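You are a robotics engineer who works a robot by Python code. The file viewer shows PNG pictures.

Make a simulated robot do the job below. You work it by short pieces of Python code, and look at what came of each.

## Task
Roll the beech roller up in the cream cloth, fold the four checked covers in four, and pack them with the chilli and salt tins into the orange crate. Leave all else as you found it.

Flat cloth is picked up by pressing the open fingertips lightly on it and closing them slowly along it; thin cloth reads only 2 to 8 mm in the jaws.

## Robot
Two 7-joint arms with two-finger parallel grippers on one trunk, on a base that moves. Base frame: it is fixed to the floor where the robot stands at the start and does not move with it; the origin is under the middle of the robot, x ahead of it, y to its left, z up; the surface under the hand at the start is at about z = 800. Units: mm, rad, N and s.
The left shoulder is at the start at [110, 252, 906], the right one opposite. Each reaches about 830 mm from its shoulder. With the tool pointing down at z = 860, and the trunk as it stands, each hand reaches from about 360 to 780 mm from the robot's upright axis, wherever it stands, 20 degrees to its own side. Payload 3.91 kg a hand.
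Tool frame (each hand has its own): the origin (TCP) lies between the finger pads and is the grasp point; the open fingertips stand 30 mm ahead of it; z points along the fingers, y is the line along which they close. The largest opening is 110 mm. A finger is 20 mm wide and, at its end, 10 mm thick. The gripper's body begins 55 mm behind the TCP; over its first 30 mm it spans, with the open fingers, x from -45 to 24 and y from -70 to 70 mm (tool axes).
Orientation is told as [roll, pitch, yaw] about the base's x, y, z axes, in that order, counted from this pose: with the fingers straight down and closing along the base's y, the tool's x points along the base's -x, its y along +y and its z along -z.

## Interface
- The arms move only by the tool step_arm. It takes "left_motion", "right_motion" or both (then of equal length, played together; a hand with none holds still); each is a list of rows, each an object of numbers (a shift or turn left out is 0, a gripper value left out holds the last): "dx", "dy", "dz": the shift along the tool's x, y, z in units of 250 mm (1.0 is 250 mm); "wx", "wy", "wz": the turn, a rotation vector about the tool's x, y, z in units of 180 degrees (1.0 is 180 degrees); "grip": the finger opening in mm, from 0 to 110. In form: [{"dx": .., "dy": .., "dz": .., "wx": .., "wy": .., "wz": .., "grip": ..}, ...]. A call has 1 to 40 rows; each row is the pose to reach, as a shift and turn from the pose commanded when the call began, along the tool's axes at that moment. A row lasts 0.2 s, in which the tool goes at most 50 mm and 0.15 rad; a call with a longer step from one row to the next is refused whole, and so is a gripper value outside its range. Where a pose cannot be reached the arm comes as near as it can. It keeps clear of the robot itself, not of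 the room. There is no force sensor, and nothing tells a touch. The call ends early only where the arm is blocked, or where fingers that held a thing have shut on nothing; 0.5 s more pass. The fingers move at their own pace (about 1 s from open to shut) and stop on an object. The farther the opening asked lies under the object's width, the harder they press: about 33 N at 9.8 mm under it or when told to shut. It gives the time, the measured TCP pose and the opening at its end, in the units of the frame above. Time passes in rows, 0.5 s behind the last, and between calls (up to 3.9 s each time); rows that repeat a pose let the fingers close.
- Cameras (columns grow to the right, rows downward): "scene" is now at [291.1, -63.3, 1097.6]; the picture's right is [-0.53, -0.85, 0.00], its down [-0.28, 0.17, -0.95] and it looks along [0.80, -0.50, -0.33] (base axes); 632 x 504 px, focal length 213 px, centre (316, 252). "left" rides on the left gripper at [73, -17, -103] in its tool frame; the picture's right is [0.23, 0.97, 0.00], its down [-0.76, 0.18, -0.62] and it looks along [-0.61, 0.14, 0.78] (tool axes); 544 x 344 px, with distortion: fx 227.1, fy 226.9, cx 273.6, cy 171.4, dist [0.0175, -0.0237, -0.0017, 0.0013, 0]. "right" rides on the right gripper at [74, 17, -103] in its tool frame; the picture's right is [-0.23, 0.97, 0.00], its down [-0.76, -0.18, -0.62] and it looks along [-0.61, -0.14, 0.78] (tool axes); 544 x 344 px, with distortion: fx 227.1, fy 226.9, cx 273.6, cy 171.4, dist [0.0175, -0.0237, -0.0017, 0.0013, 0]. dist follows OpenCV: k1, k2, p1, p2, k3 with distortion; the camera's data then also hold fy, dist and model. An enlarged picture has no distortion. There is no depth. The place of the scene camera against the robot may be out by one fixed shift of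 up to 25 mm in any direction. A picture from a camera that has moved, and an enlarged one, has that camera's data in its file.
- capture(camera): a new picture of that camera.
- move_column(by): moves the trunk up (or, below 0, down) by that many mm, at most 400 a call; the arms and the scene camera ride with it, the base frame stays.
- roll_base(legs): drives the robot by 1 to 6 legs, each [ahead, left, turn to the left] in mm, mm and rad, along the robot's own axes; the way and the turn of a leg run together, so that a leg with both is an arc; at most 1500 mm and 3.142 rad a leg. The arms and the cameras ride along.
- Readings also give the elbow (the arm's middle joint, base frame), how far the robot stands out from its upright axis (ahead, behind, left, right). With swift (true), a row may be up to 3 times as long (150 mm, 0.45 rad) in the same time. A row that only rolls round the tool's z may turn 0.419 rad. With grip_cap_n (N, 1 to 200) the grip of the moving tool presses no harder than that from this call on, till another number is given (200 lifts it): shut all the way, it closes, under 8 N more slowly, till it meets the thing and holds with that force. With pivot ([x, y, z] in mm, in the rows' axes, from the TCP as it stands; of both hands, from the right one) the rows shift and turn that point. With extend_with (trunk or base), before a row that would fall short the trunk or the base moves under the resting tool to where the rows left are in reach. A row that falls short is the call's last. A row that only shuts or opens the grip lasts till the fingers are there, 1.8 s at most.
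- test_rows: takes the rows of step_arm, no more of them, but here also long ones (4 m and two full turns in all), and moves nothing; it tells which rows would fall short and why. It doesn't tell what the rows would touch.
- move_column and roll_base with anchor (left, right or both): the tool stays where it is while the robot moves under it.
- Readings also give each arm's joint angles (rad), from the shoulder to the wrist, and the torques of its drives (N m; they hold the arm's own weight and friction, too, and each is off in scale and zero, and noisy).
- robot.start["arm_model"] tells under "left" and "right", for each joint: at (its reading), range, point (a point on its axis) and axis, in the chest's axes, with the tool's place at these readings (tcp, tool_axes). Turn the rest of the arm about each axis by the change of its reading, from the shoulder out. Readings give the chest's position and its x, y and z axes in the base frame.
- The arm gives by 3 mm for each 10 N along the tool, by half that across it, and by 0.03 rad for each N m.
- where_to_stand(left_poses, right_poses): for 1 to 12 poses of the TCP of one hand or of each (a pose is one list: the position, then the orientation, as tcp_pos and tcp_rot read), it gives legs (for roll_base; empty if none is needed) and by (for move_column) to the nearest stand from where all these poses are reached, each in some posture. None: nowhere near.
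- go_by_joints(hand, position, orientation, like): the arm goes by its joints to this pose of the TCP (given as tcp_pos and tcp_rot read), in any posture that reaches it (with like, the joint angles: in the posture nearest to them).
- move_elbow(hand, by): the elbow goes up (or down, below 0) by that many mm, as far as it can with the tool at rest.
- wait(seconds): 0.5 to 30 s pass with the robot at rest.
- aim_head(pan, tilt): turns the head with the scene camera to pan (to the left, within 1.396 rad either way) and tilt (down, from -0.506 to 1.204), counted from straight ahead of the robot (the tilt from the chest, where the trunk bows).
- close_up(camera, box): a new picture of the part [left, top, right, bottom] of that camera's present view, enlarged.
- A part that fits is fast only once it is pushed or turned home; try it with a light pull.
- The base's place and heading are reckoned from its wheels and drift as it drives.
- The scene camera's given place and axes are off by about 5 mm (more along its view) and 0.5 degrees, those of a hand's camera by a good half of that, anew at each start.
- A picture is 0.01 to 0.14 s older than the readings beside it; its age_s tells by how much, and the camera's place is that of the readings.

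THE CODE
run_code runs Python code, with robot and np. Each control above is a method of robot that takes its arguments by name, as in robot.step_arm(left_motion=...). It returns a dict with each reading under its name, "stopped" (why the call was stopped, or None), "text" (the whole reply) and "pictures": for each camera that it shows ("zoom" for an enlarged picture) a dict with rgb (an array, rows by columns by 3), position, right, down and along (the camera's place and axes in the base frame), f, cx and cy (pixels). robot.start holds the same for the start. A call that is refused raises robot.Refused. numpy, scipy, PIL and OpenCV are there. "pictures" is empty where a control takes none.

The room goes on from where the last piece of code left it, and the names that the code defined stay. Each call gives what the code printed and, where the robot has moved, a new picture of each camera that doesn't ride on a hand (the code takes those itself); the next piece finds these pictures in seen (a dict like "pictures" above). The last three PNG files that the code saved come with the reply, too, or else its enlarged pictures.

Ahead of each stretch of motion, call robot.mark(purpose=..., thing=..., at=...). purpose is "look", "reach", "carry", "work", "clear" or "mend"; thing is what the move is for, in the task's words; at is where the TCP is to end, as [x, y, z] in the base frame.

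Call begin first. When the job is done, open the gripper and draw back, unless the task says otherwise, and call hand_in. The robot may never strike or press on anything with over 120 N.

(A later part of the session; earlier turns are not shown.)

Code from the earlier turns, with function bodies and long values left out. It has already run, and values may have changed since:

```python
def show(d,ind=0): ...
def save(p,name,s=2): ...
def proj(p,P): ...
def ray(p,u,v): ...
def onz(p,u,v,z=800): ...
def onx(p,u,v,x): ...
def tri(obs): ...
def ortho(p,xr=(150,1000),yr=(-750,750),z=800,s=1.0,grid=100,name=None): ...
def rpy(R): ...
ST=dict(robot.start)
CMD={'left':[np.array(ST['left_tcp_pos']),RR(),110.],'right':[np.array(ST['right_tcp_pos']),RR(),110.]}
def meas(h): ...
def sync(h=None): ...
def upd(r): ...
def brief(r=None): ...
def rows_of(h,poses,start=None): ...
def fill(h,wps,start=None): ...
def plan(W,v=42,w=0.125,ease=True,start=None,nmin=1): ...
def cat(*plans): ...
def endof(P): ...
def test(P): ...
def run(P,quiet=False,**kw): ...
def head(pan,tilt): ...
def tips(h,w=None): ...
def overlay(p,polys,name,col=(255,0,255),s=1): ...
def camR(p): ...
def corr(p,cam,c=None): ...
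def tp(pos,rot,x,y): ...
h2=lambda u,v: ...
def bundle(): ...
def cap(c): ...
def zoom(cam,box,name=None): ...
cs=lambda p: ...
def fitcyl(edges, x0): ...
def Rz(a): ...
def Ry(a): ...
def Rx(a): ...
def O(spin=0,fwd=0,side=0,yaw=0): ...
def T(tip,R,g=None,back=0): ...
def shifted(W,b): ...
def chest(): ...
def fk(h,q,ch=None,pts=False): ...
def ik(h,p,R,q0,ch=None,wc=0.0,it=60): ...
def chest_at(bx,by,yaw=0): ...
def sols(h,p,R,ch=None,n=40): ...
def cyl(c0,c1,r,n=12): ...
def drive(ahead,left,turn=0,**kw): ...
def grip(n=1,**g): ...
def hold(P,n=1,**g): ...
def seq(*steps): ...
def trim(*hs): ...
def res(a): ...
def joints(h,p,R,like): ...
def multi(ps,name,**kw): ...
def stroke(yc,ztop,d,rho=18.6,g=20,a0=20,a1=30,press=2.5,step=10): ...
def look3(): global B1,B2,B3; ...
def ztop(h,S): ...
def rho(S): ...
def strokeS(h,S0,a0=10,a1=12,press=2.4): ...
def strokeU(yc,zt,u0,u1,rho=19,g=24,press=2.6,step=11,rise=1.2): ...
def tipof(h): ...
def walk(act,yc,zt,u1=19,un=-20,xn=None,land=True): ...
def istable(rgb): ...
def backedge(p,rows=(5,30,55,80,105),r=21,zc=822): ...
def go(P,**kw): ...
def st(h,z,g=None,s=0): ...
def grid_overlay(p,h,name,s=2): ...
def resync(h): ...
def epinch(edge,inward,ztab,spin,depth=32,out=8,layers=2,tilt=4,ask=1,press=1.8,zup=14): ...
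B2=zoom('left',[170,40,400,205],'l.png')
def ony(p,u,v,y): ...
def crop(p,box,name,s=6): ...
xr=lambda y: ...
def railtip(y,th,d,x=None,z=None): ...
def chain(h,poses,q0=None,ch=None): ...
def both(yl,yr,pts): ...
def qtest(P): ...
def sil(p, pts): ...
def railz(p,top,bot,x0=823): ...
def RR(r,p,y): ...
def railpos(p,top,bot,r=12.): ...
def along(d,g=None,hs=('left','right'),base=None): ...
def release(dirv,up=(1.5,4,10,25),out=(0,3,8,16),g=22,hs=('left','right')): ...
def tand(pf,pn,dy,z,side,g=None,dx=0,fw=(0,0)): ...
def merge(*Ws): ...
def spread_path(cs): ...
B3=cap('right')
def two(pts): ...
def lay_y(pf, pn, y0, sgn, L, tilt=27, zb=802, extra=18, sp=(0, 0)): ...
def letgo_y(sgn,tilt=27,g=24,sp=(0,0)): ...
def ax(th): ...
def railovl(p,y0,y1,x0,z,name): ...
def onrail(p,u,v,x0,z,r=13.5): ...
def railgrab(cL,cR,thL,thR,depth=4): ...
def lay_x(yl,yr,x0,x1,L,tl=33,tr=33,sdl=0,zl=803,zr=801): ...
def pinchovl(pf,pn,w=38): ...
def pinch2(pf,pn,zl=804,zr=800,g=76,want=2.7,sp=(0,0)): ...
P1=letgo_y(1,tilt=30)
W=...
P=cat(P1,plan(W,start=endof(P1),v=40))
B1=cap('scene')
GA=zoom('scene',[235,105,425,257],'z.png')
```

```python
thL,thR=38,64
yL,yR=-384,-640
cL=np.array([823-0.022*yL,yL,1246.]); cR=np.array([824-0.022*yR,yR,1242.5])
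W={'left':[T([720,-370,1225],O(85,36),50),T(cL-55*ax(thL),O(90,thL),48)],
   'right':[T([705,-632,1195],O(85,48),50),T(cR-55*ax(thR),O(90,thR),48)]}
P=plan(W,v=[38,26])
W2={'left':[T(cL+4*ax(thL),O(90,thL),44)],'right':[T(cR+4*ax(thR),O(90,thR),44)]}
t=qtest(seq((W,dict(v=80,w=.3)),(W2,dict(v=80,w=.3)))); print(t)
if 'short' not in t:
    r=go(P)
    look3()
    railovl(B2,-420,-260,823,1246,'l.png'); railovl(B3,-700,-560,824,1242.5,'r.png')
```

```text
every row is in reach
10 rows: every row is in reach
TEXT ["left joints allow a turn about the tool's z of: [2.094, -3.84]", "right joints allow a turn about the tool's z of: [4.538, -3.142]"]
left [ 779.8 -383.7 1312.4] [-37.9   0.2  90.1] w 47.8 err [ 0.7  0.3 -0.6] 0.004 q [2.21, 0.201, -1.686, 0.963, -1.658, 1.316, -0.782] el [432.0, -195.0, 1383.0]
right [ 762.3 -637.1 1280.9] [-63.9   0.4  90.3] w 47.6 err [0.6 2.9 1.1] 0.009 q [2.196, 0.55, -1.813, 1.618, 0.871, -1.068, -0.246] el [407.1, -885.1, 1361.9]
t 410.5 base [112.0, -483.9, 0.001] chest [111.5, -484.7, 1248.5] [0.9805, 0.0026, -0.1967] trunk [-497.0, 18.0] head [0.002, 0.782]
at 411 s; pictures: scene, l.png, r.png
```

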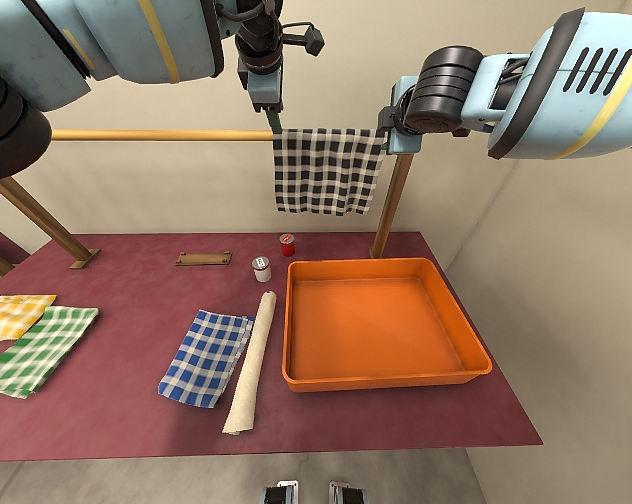

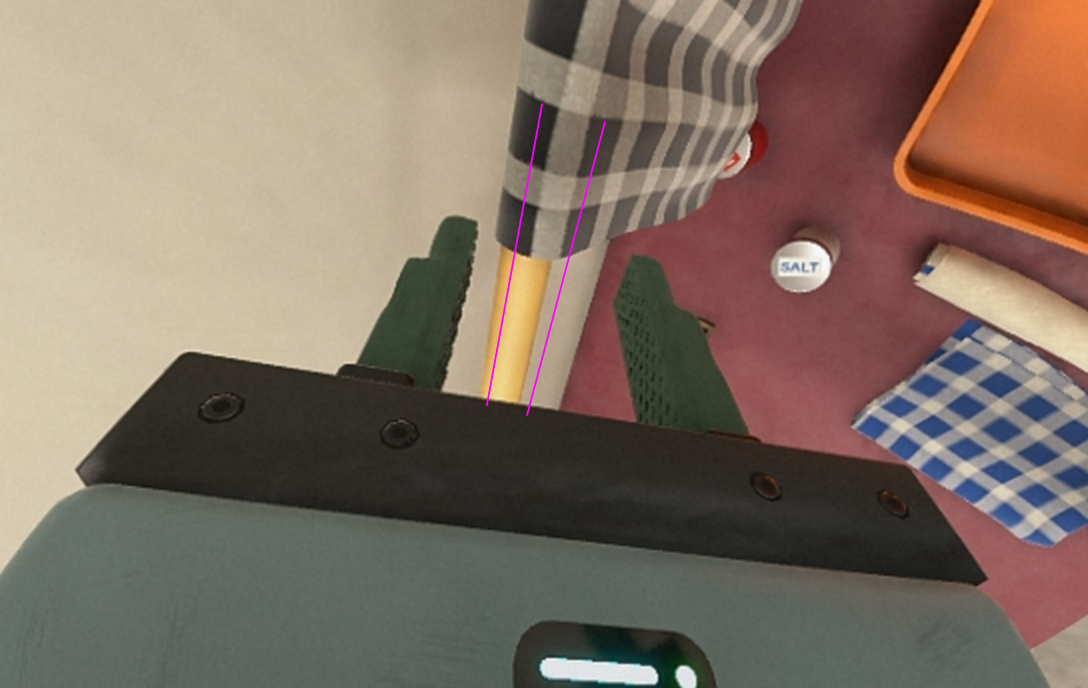

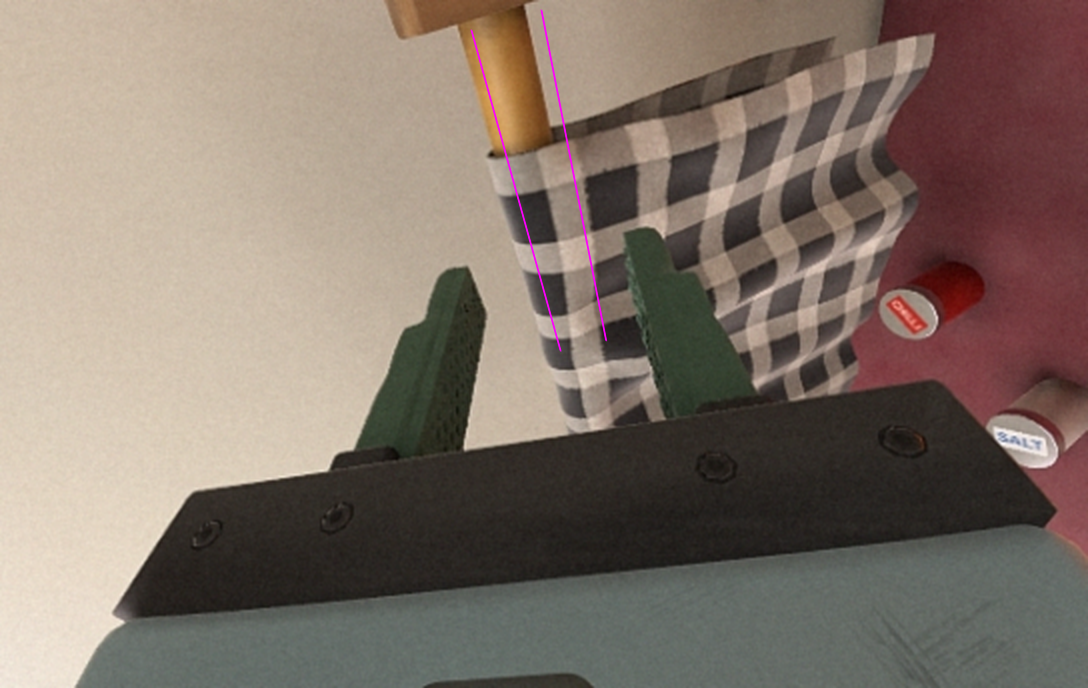

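```python
Lt,Lb=[h2(499,245),h2(482,395)],[h2(549,262),h2(520,400)]
Rt,Rb=[h2(458,27),h2(494,152)],[h2(523,9),h2(552,138)]
print('L',railpos(B2,Lt,Lb),[railz(B2,Lt,Lb,x) for x in (826,830,834)])
print('R',railpos(B3,Rt,Rb),[railz(B3,Rt,Rb,x) for x in (826,830,834)])
GB=zoom('scene',[220,112,280,160],'z1.png')
```

```text
L [ 835.3 1238.8] [{'z': np.float64(1252.4), 'r': np.float64(11.0), 'D': 182, 'ang': np.float64(-55.6)}, {'z': np.float64(1246.6), 'r': np.float64(11.43), 'D': 189, 'ang': np.float64(-55.6)}, {'z': np.float64(1240.7), 'r': np.float64(11.86), 'D': 196, 'ang': np.float64(-55.6)}]
R [ 837.7 1242.5] [{'z': np.float64(1246.8), 'r': np.float64(11.25), 'D': 186, 'ang': np.float64(-19.9)}, {'z': np.float64(1245.3), 'r': np.float64(11.51), 'D': 190, 'ang': np.float64(-19.9)}, {'z': np.float64(1243.9), 'r': np.float64(11.76), 'D': 195, 'ang': np.float64(-19.9)}]
at 411 s; pictures: z1.png
```

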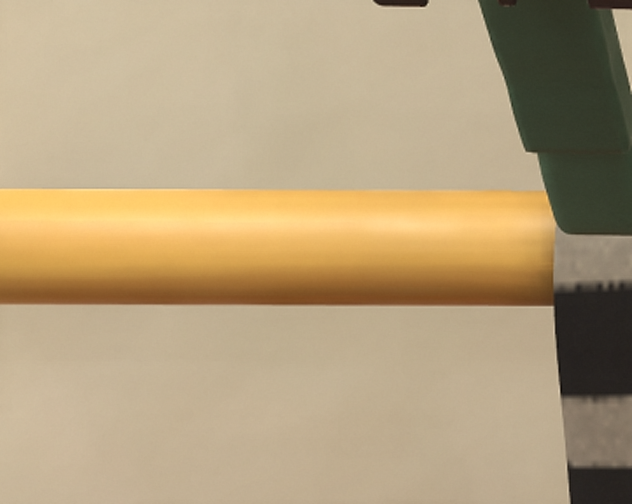

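```python
eL=onrail(B2,*h2(525,256),831.5,1244.5); eR=onrail(B3,*h2(520,153),835,1243.5); print(eL,eR)
yL,yR=round(eL[1]-14),round(eR[1]+14); print(yL,yR)
assert abs(yL+384)<12 and abs(yR+640)<12
cL=np.array([831.5-0.022*yL,yL,1244.5]); cR=np.array([835-0.022*yR,yR,1243.5])
P,_=railgrab(cL,cR,thL,thR,depth=4)
r=go(P)
look3()
```

```text
[ 832.5 -362.5 1256.1] [ 837.5 -659.4 1249.7]
-377 -645
5 rows: every row is in reach
TEXT ["left joints allow a turn about the tool's z of: [2.094, -3.84]", "right joints allow a turn about the tool's z of: [4.538, -2.967]"]
left [ 824.6 -377.5 1265. ] [-37.8   0.2  90.1] w 43.2 err [ 0.8 -0.5  0. ] 0.005 q [2.101, 0.11, -1.698, 0.731, -1.672, 1.22, -0.909] el [447.9, -224.8, 1350.0]
right [ 825.4 -644.9 1255.3] [-64.2   0.5  90.2] w 42.4 err [-0.4  0.1  0.4] 0.010 q [2.091, 0.457, -1.812, 1.34, 0.86, -0.922, -0.351] el [429.9, -857.1, 1335.8]
t 412.0 base [112.0, -484.0, 0.001] chest [111.4, -484.8, 1248.5] [0.9805, 0.0026, -0.1966] trunk [-497.0, 18.0] head [0.002, 0.782]
at 413 s; pictures: scene, l.png, r.png
```

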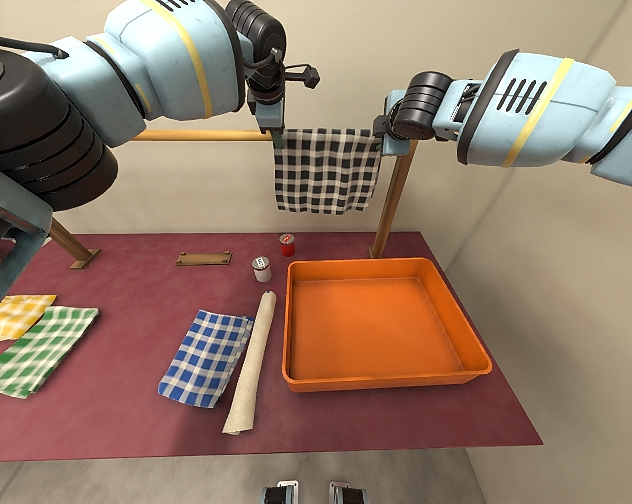

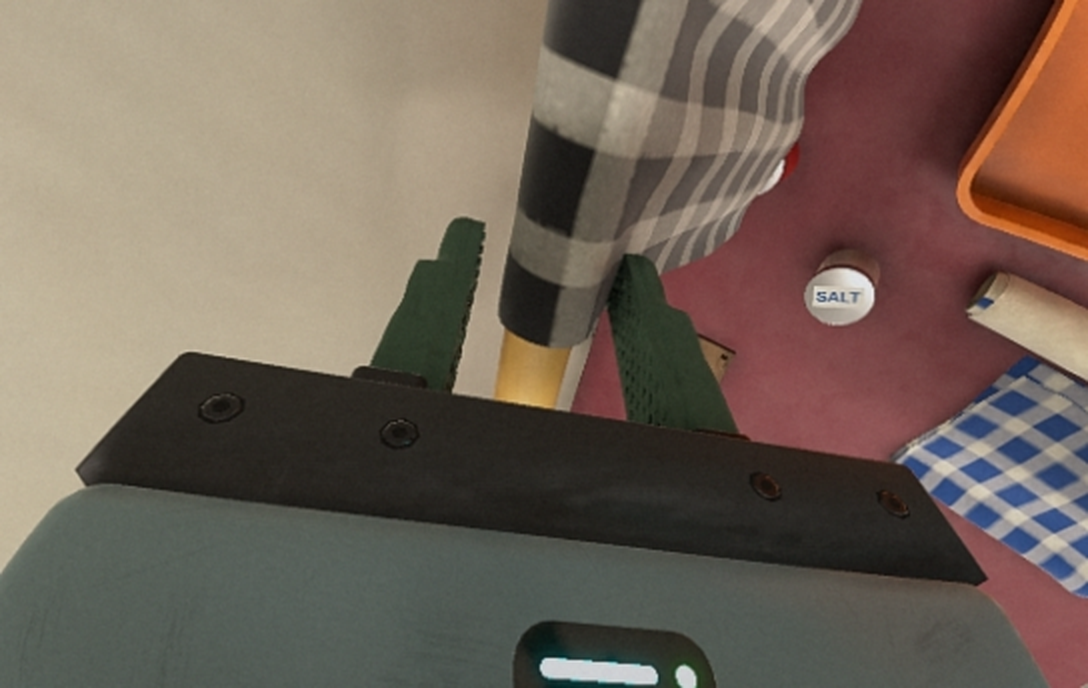

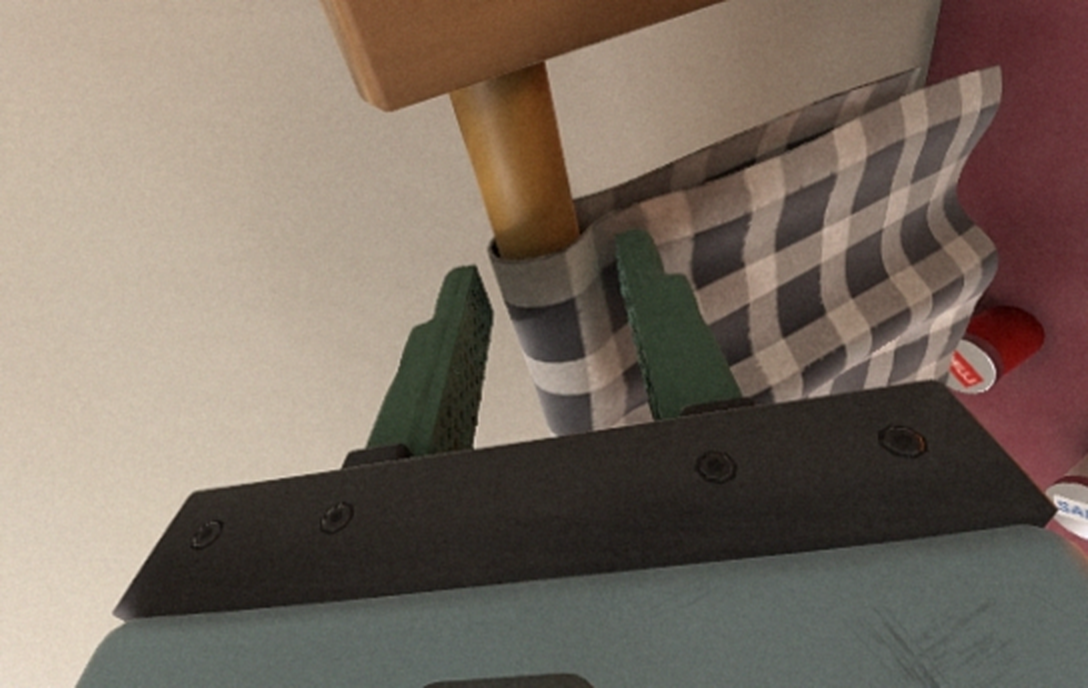

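```python
P2={h:[(CMD[h][0].copy(),CMD[h][1],0.)]+[(CMD[h][0]+CMD[h][1][:,2]*x,CMD[h][1],0.) for x in (-3,-6,-8.5,-10.5,-12,-13.3,-14.6,-15.8,-17,-18.2,-19.4,-20.6,-22,-24,-26)] for h in ('left','right')}
robot.mark(purpose='work',thing='black checked cover',at=P2['left'][-1][0].round().tolist())
try: r=run(P2,grip_cap_n=16)
except RuntimeError: resync('right'); resync('left')
look3()
```

```text
TEXT ["left joints allow a turn about the tool's z of: [2.094, -3.84]", "right joints allow a turn about the tool's z of: [4.538, -2.967]"]
left [ 807.  -377.9 1289.4] [-38.2   0.4  89.9] w 2.4 err [-0.8 -0.9  3.9] 0.008 q [2.152, 0.159, -1.688, 0.84, -1.672, 1.26, -0.859] el [440.9, -209.2, 1364.9]
right [ 802.9 -645.6 1266.8] [-64.2   0.3  90.4] w 13.2 err [ 0.4 -0.6  0.5] 0.010 q [2.138, 0.503, -1.819, 1.452, 0.864, -0.967, -0.311] el [419.9, -871.0, 1347.0]
t 417.5 base [112.0, -484.0, 0.001] chest [111.7, -484.9, 1248.2] [0.9802, 0.0026, -0.1982] trunk [-497.0, 18.0] head [0.002, 0.782]
at 418 s; pictures: scene, l.png, r.png
```

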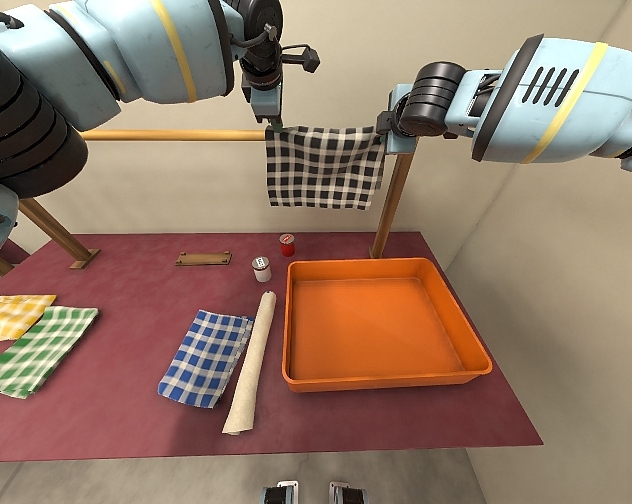

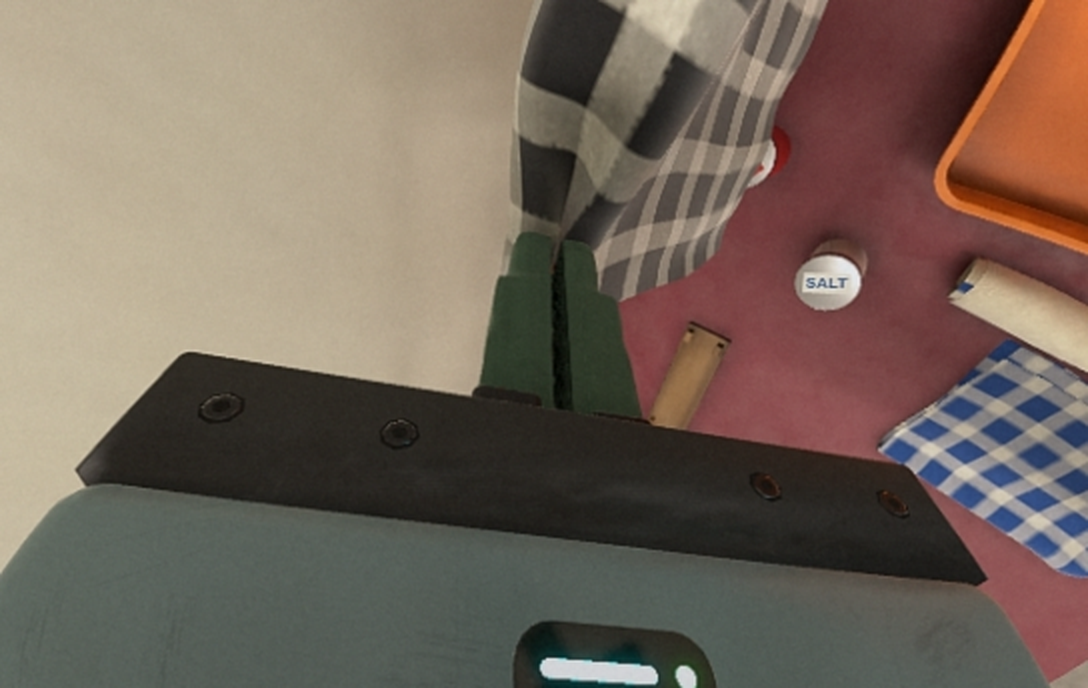

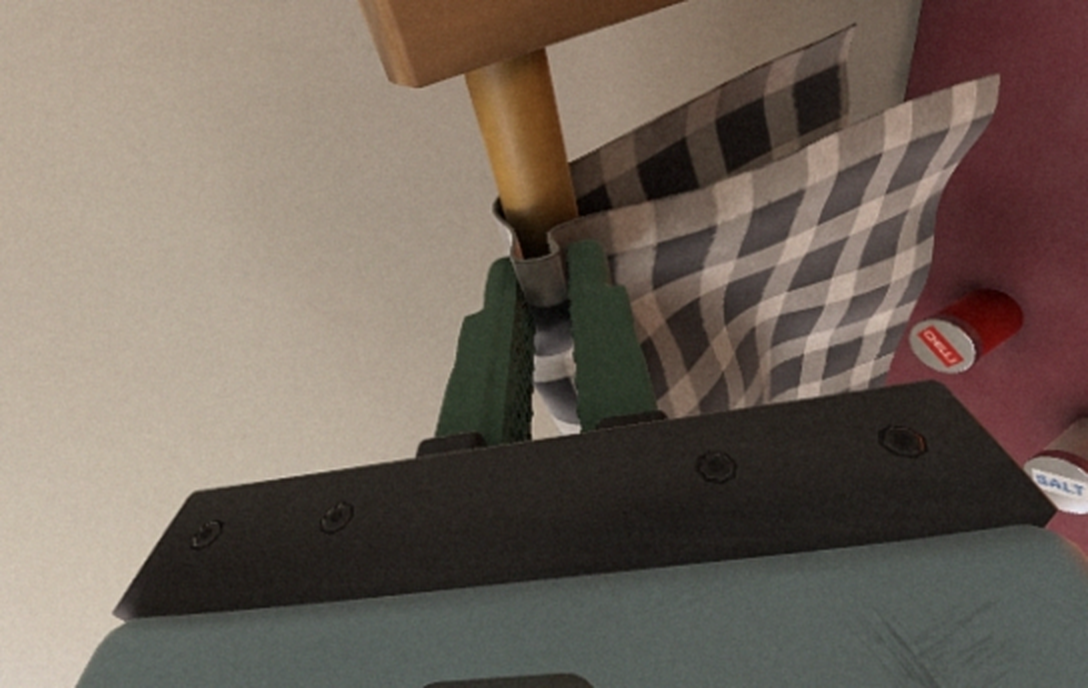

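```python
c=CMD['right']
r=run({'right':[(c[0].copy(),c[1],0.)]*2},grip_cap_n=35)
look3()
```

```text
TEXT ["right joints allow a turn about the tool's z of: [4.538, -2.967]"]
left [ 807.  -377.9 1289.3] [-38.2   0.4  89.9] w 2.4 err [-0.8 -0.9  3.8] 0.008 q [2.152, 0.159, -1.688, 0.84, -1.672, 1.26, -0.857] el [440.9, -209.2, 1364.9]
right [ 802.2 -645.1 1266.5] [-64.2   0.3  90.4] w 11.6 err [-0.3 -0.1  0.2] 0.010 q [2.138, 0.503, -1.819, 1.454, 0.864, -0.969, -0.311] el [419.9, -871.0, 1347.0]
t 419.3 base [112.0, -484.0, 0.001] chest [111.7, -484.9, 1248.2] [0.9802, 0.0026, -0.1981] trunk [-497.0, 18.0] head [0.002, 0.782]
at 419 s; pictures: scene, l.png, r.png
```

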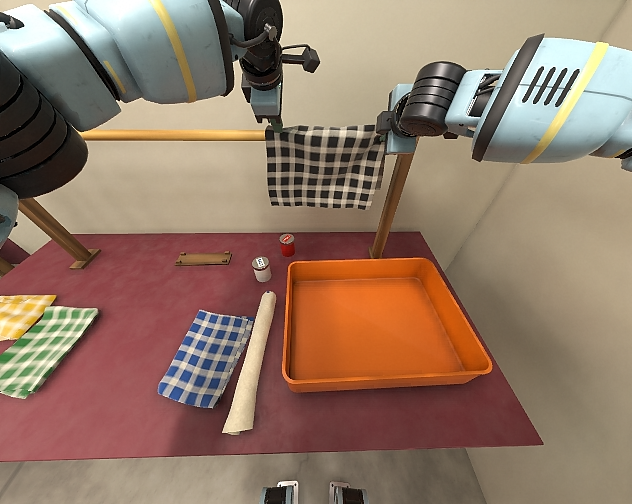

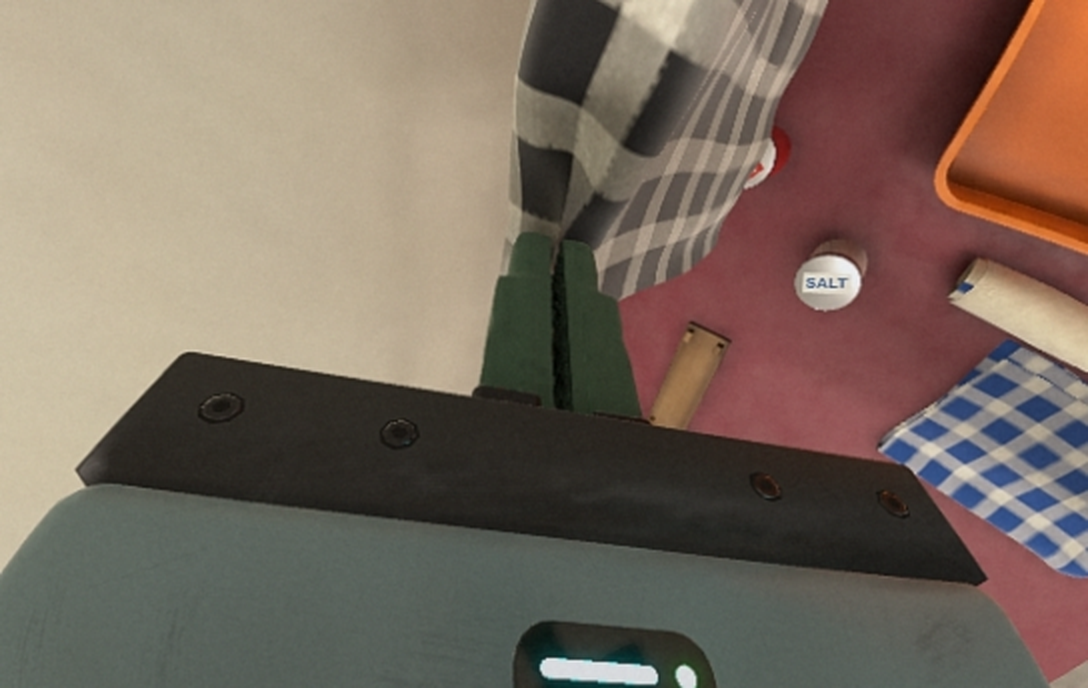

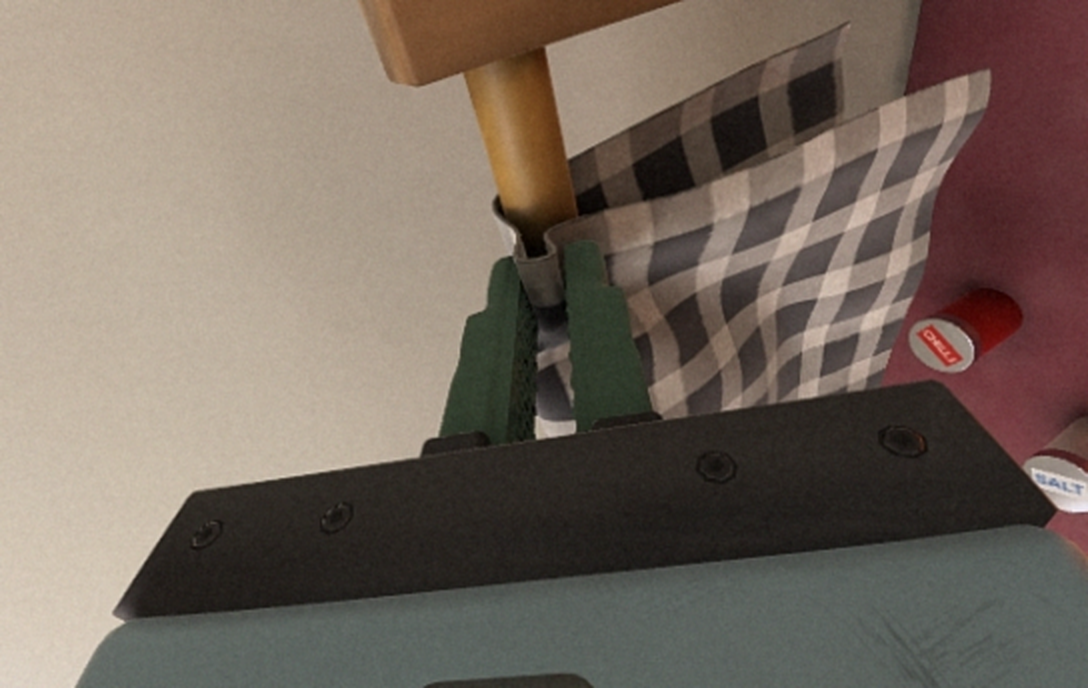

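```python
robot.mark(purpose='carry',thing='black checked cover',at=[600,-350,1200])
Wp={'left':[T([765,-372,1272],O(90,40)),T([680,-360,1245],O(90,38)),T([615,-350,1175],O(90,33))],
    'right':[T([770,-641,1268],O(90,58)),T([683,-631,1243],O(90,45)),T([616,-623,1173],O(90,33))]}
r=go(plan(Wp,v=[20,26,24]),grip_cap_n=20)
look3()
GA=zoom('scene',[215,150,415,310],'z.png')
```

```text
12 rows: every row is in reach
TEXT ["left joints allow a turn about the tool's z of: [2.793, -3.316]", "right joints allow a turn about the tool's z of: [3.491, -2.793]"]
left [ 598.8 -350.6 1200.5] [-33.    0.5  90. ] w 2.2 err [ 0.1 -0.6  0.3] 0.009 q [2.229, 0.63, -1.758, 1.988, -1.759, 1.37, -0.183] el [388.0, -60.1, 1368.0]
right [ 599.5 -624.8 1198.2] [-32.9   0.4  90.2] w 12.6 err [-0.2 -1.8  0. ] 0.008 q [2.232, 0.648, -1.768, 1.997, 1.379, -1.374, -0.199] el [388.0, -912.8, 1367.1]
t 422.2 base [112.0, -484.0, 0.001] chest [111.3, -484.9, 1248.9] [0.9808, 0.0026, -0.1951] trunk [-497.0, 18.0] head [0.002, 0.782]
at 423 s; pictures: scene, l.png, r.png, z.png
```

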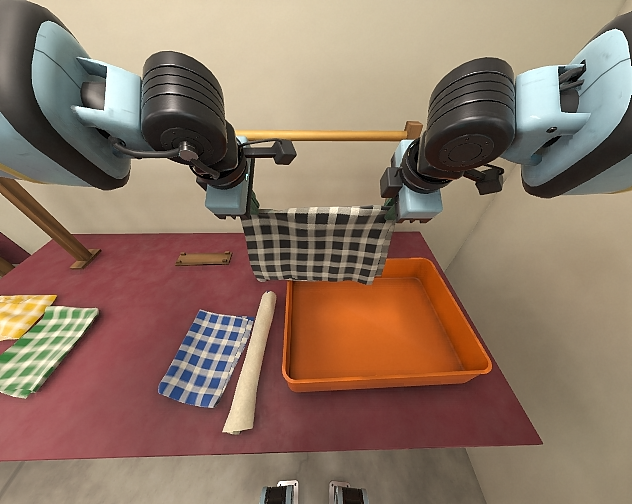

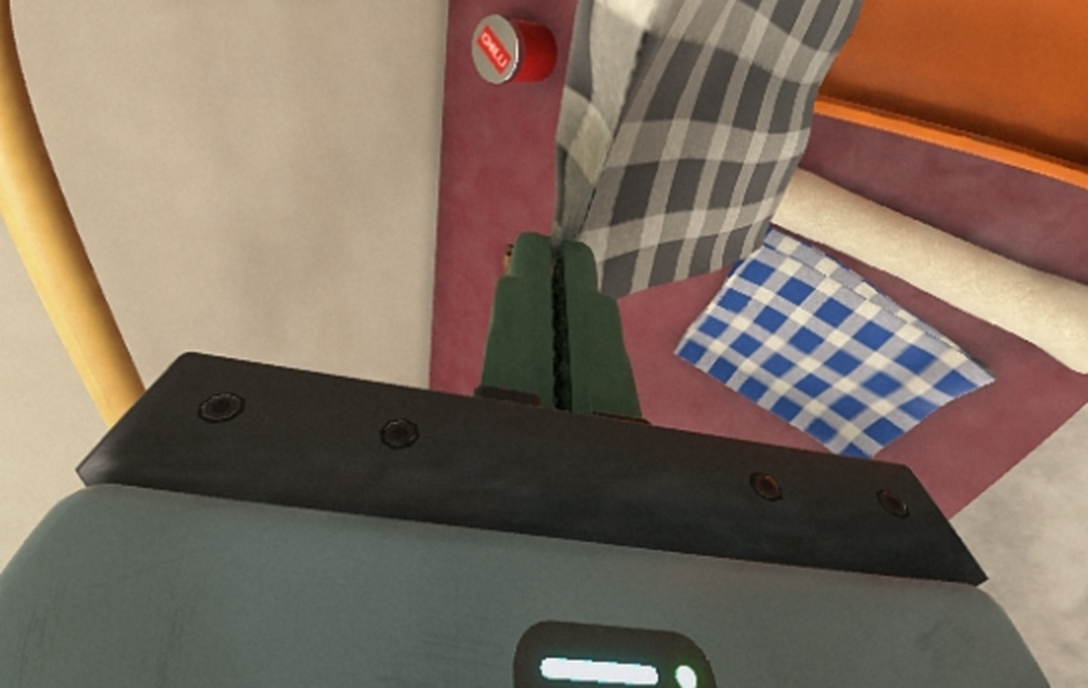

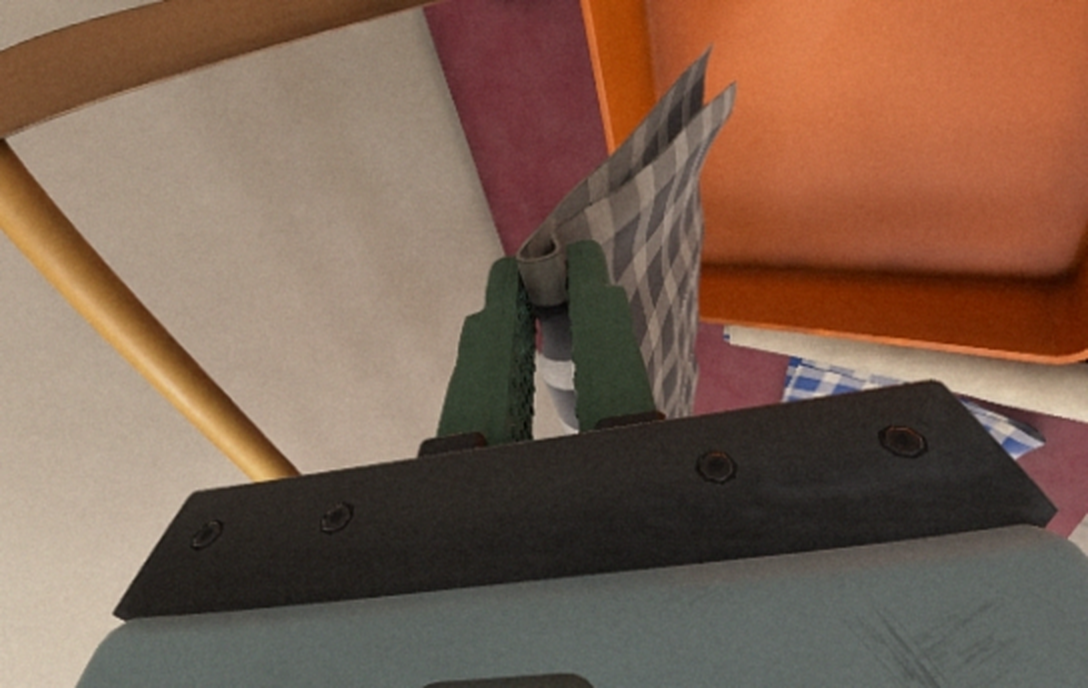

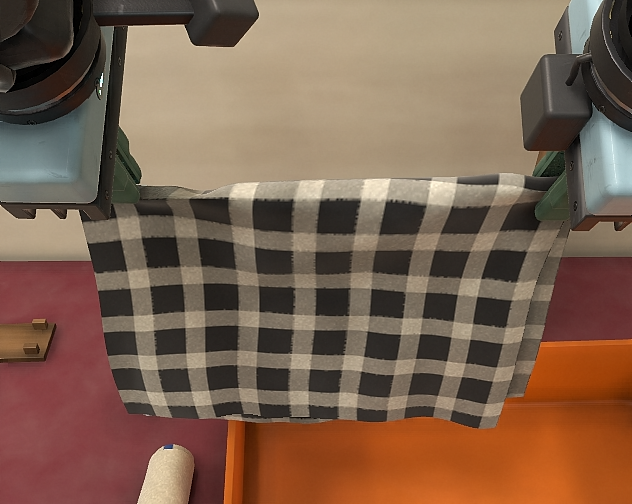

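```python
robot.mark(purpose='carry',thing='black checked cover',at=[580,175,1200])
r=drive(-17,528,0)
look3()
print(ST['robot x, y, heading'],tipof('left'),tipof('right'))
ortho(B1,xr=(300,700),yr=(-350,400),z=812,s=1.4,grid=50,name='o.png');
```

```text
left [ 572.7  209.6 1200.6] [-33.    0.5  91.2] w 2.2 err [ 0.4 -0.4  0.4] 0.009 q [2.229, 0.63, -1.758, 1.986, -1.759, 1.37, -0.185] el [356.0, 496.0, 1368.0]
right [ 578.6  -64.8 1198.4] [-32.9   0.3  91.4] w 12.6 err [-0.1 -1.9  0.2] 0.007 q [2.232, 0.648, -1.768, 1.995, 1.379, -1.374, -0.199] el [372.0, -357.1, 1367.0]
t 429.0 base [89.9, 65.7, 0.027] chest [87.7, 65.5, 1248.8] [0.9805, 0.0221, -0.1951] trunk [-498.0, 17.0] head [0.002, 0.782]
[89.9, 65.7, 0.027] [ 588.6  210.3 1175. ] [ 595.   -62.6 1173. ]
at 429 s; pictures: scene, l.png, r.png, o.png
```

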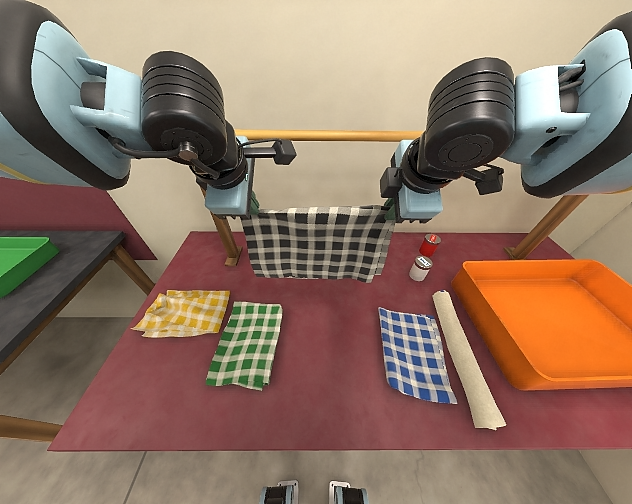

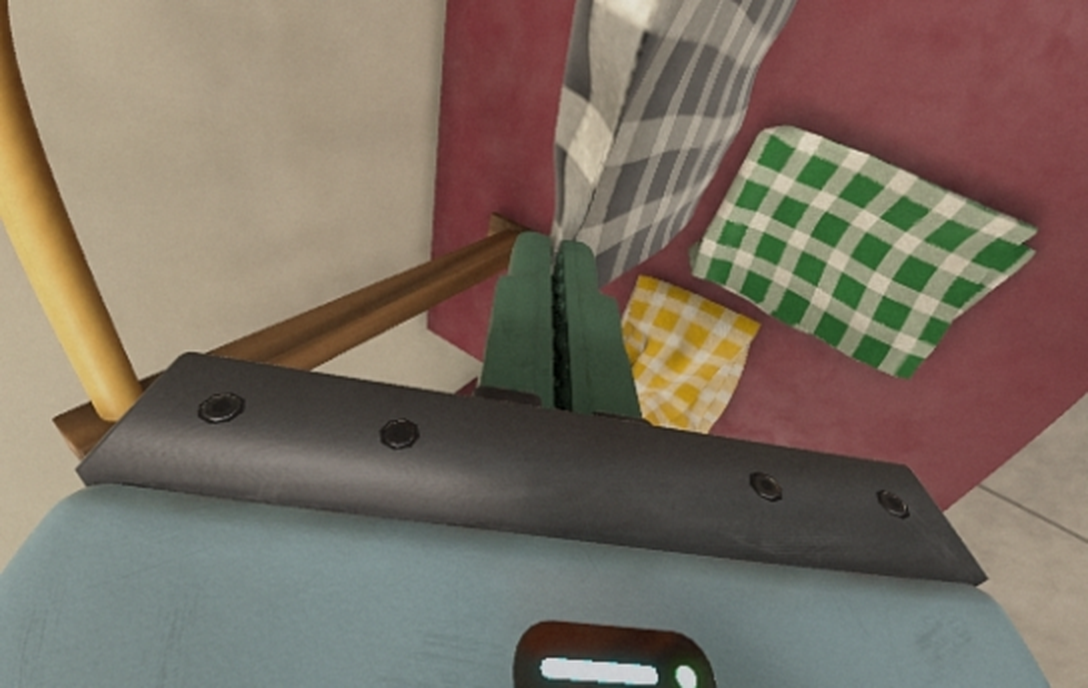

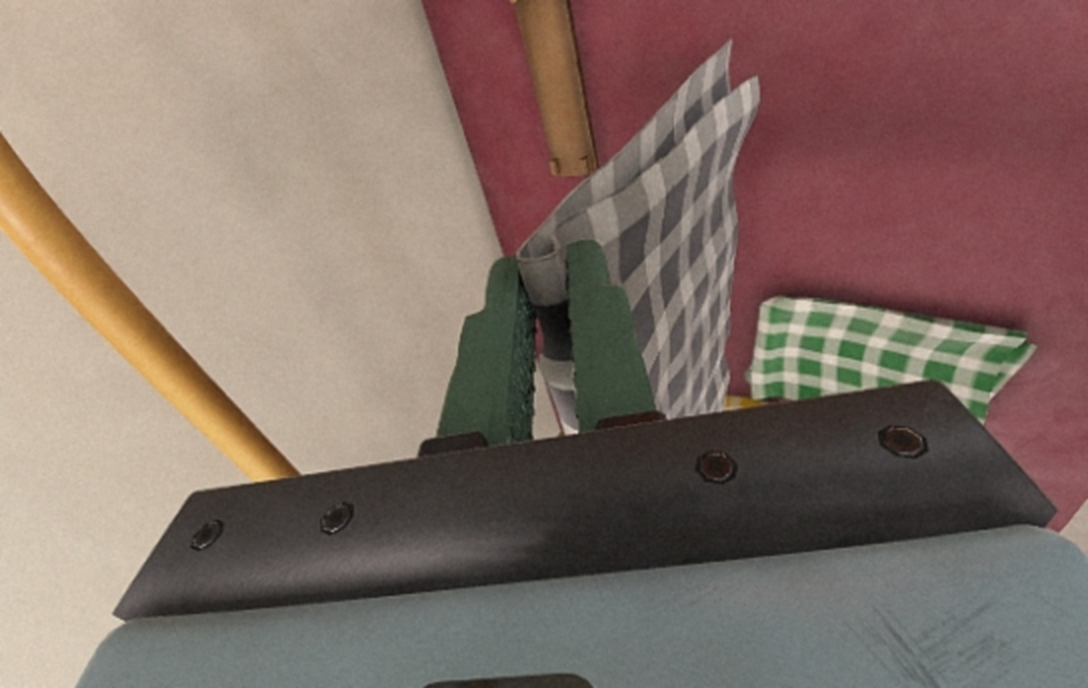

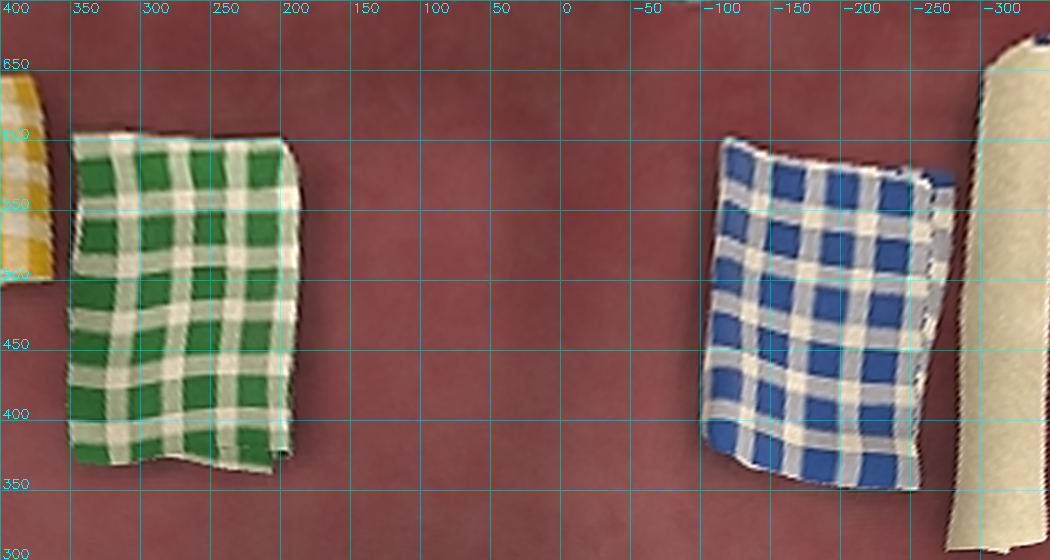

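```python
robot.mark(purpose='work',thing='black checked cover',at=[372,183,842])
pts=[(632,1090,176),(648,1050,175),(603,1023,176),(518,955,179),(438,874,182),(386,818,183)]
Wl={'left':[T([x,y,z],O(90,31)) for x,z,y in pts],'right':[T([x,y-274,z-2],O(90,33)) for x,z,y in pts]}
r=go(plan(Wl,v=[30,24,22,26,26,20]))
look3()
GA=zoom('scene',[235,280,415,424],'z.png')
```

```text
21 rows: every row is in reach
TEXT ["left joints allow a turn about the tool's z of: [4.014, -2.443]", "right joints allow a turn about the tool's z of: [4.014, -3.84]"]
left [370.9 180.2 844.1] [-31.3   0.3  89.9] w 2.2 err [ 0.4 -2.8  0.4] 0.007 q [1.468, 0.401, -2.253, 2.272, -2.813, 1.51, 0.628] el [395.2, 434.0, 1134.9]
right [369.5 -95.7 841.6] [-32.9   0.5  90.3] w 12.6 err [-0.2 -4.7  0.4] 0.011 q [1.356, 0.653, -2.217, 2.351, 0.147, -1.527, 0.506] el [365.1, -363.1, 1118.1]
t 433.9 base [89.9, 65.9, 0.027] chest [87.2, 66.3, 1249.3] [0.9809, 0.022, -0.1933] trunk [-498.0, 17.0] head [0.002, 0.782]
at 434 s; pictures: scene, l.png, r.png, z.png
```

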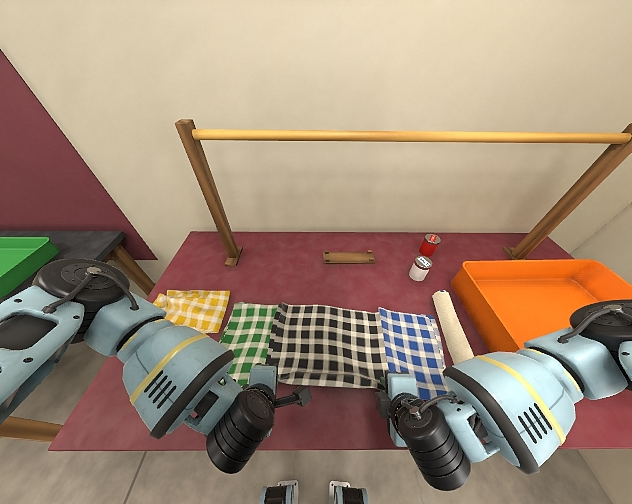

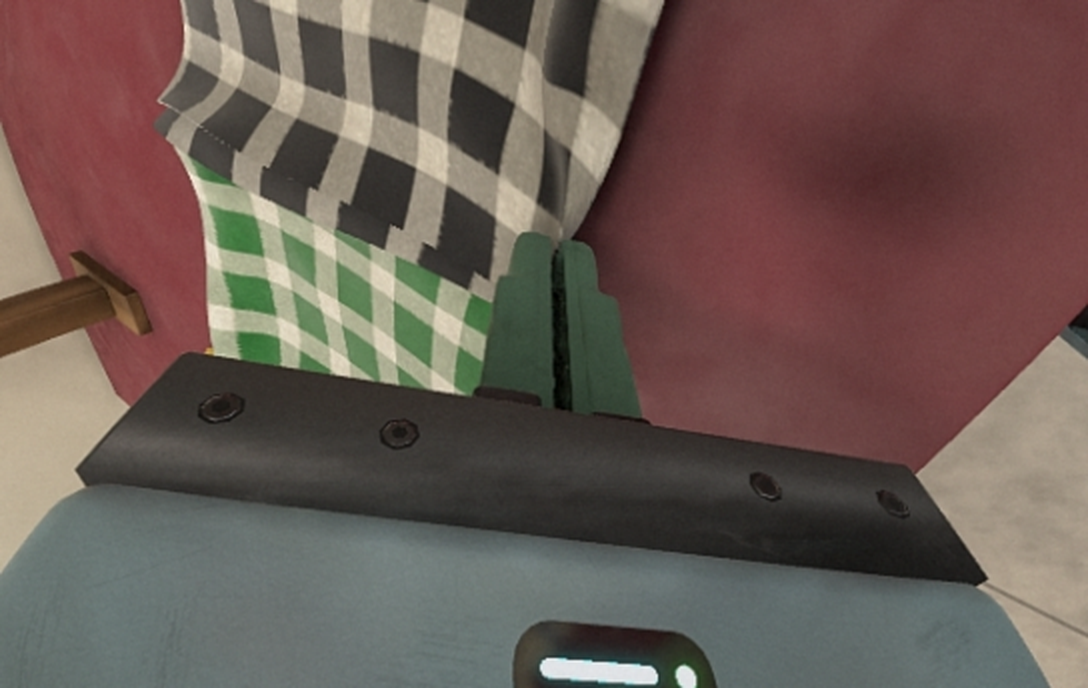

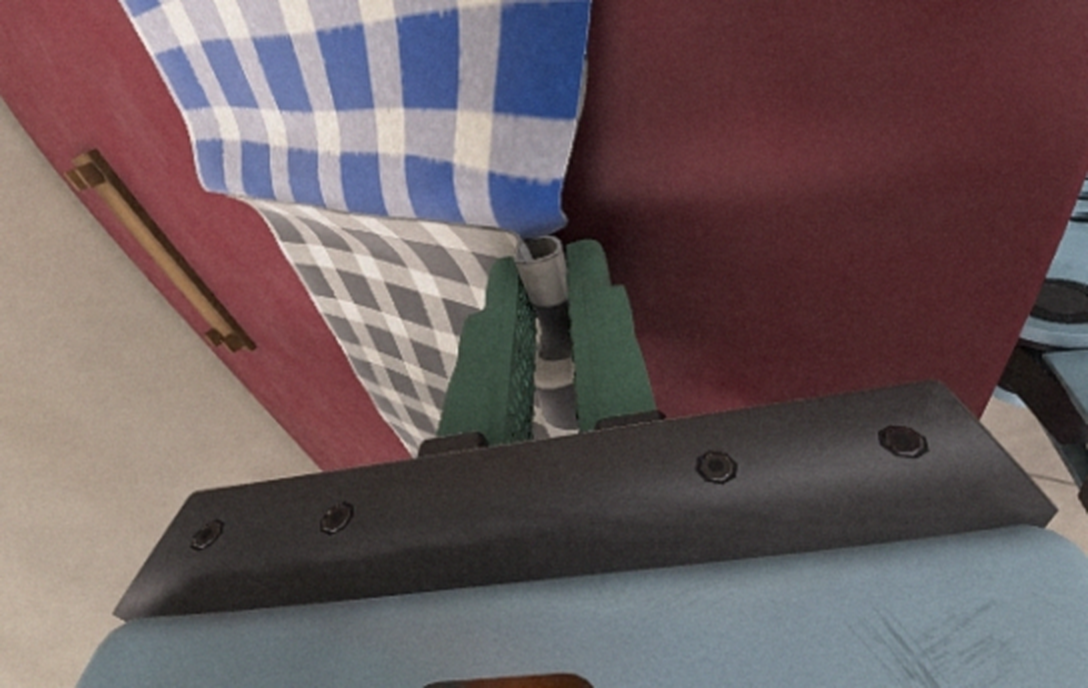

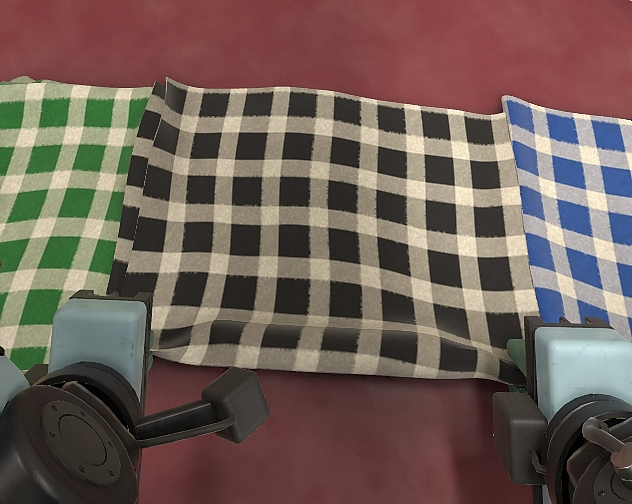

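```python
tl,tr=tipof('left'),tipof('right')
P1={'left':[T(tl+np.array([-o,0,u]),O(90,f,0),24.) for o,u,f in zip((0,4,10,17),(1.5,3,8,24),(31,29,24,17))],
    'right':[T(tr+np.array([-o,0,u]),O(90,f),32.) for o,u,f in zip((0,4,10,17),(2.5,4,9,24),(33,31,26,19))]}
W={'left':[T([390,182,885],O(82,5),45),T([475,195,935],O(50,0),76)],
   'right':[T([375,-95,885],O(82,6),45),T([390,-120,935],O(50,0),76)]}
robot.mark(purpose='reach',thing='black checked cover',at=[575,45,834])
r=go(cat(P1,plan(W,start=endof(P1),v=35)),grip_cap_n=200)
look3()
GA=zoom('scene',[235,280,415,424],'z.png')
ortho(GA,xr=(330,660),yr=(-170,250),z=806,s=2.2,grid=50,name='o.png');
```

```text
12 rows: every row is in reach
TEXT ["left joints allow a turn about the tool's z of: [2.094, -3.84]", "right joints allow a turn about the tool's z of: [2.443, -3.665]"]
left [475.2 193.2 965.1] [-0.1  0.3 50.1] w 76.0 err [ 0.2 -1.8  0.1] 0.006 q [1.888, 0.531, -1.998, 1.969, -1.613, 1.187, -0.866] el [398.1, 470.2, 1269.9]
right [ 390.1 -123.8  966. ] [-0.1  0.4 50.3] w 75.6 err [ 0.1 -3.8  1. ] 0.009 q [1.672, 0.897, -1.808, 2.365, 1.307, -1.405, 0.644] el [347.0, -422.0, 1217.1]
t 436.8 base [89.9, 65.9, 0.027] chest [87.3, 66.3, 1249.2] [0.9808, 0.0221, -0.1937] trunk [-498.0, 17.0] head [0.002, 0.782]
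at 437 s; pictures: scene, r.png, z.png, o.png
```

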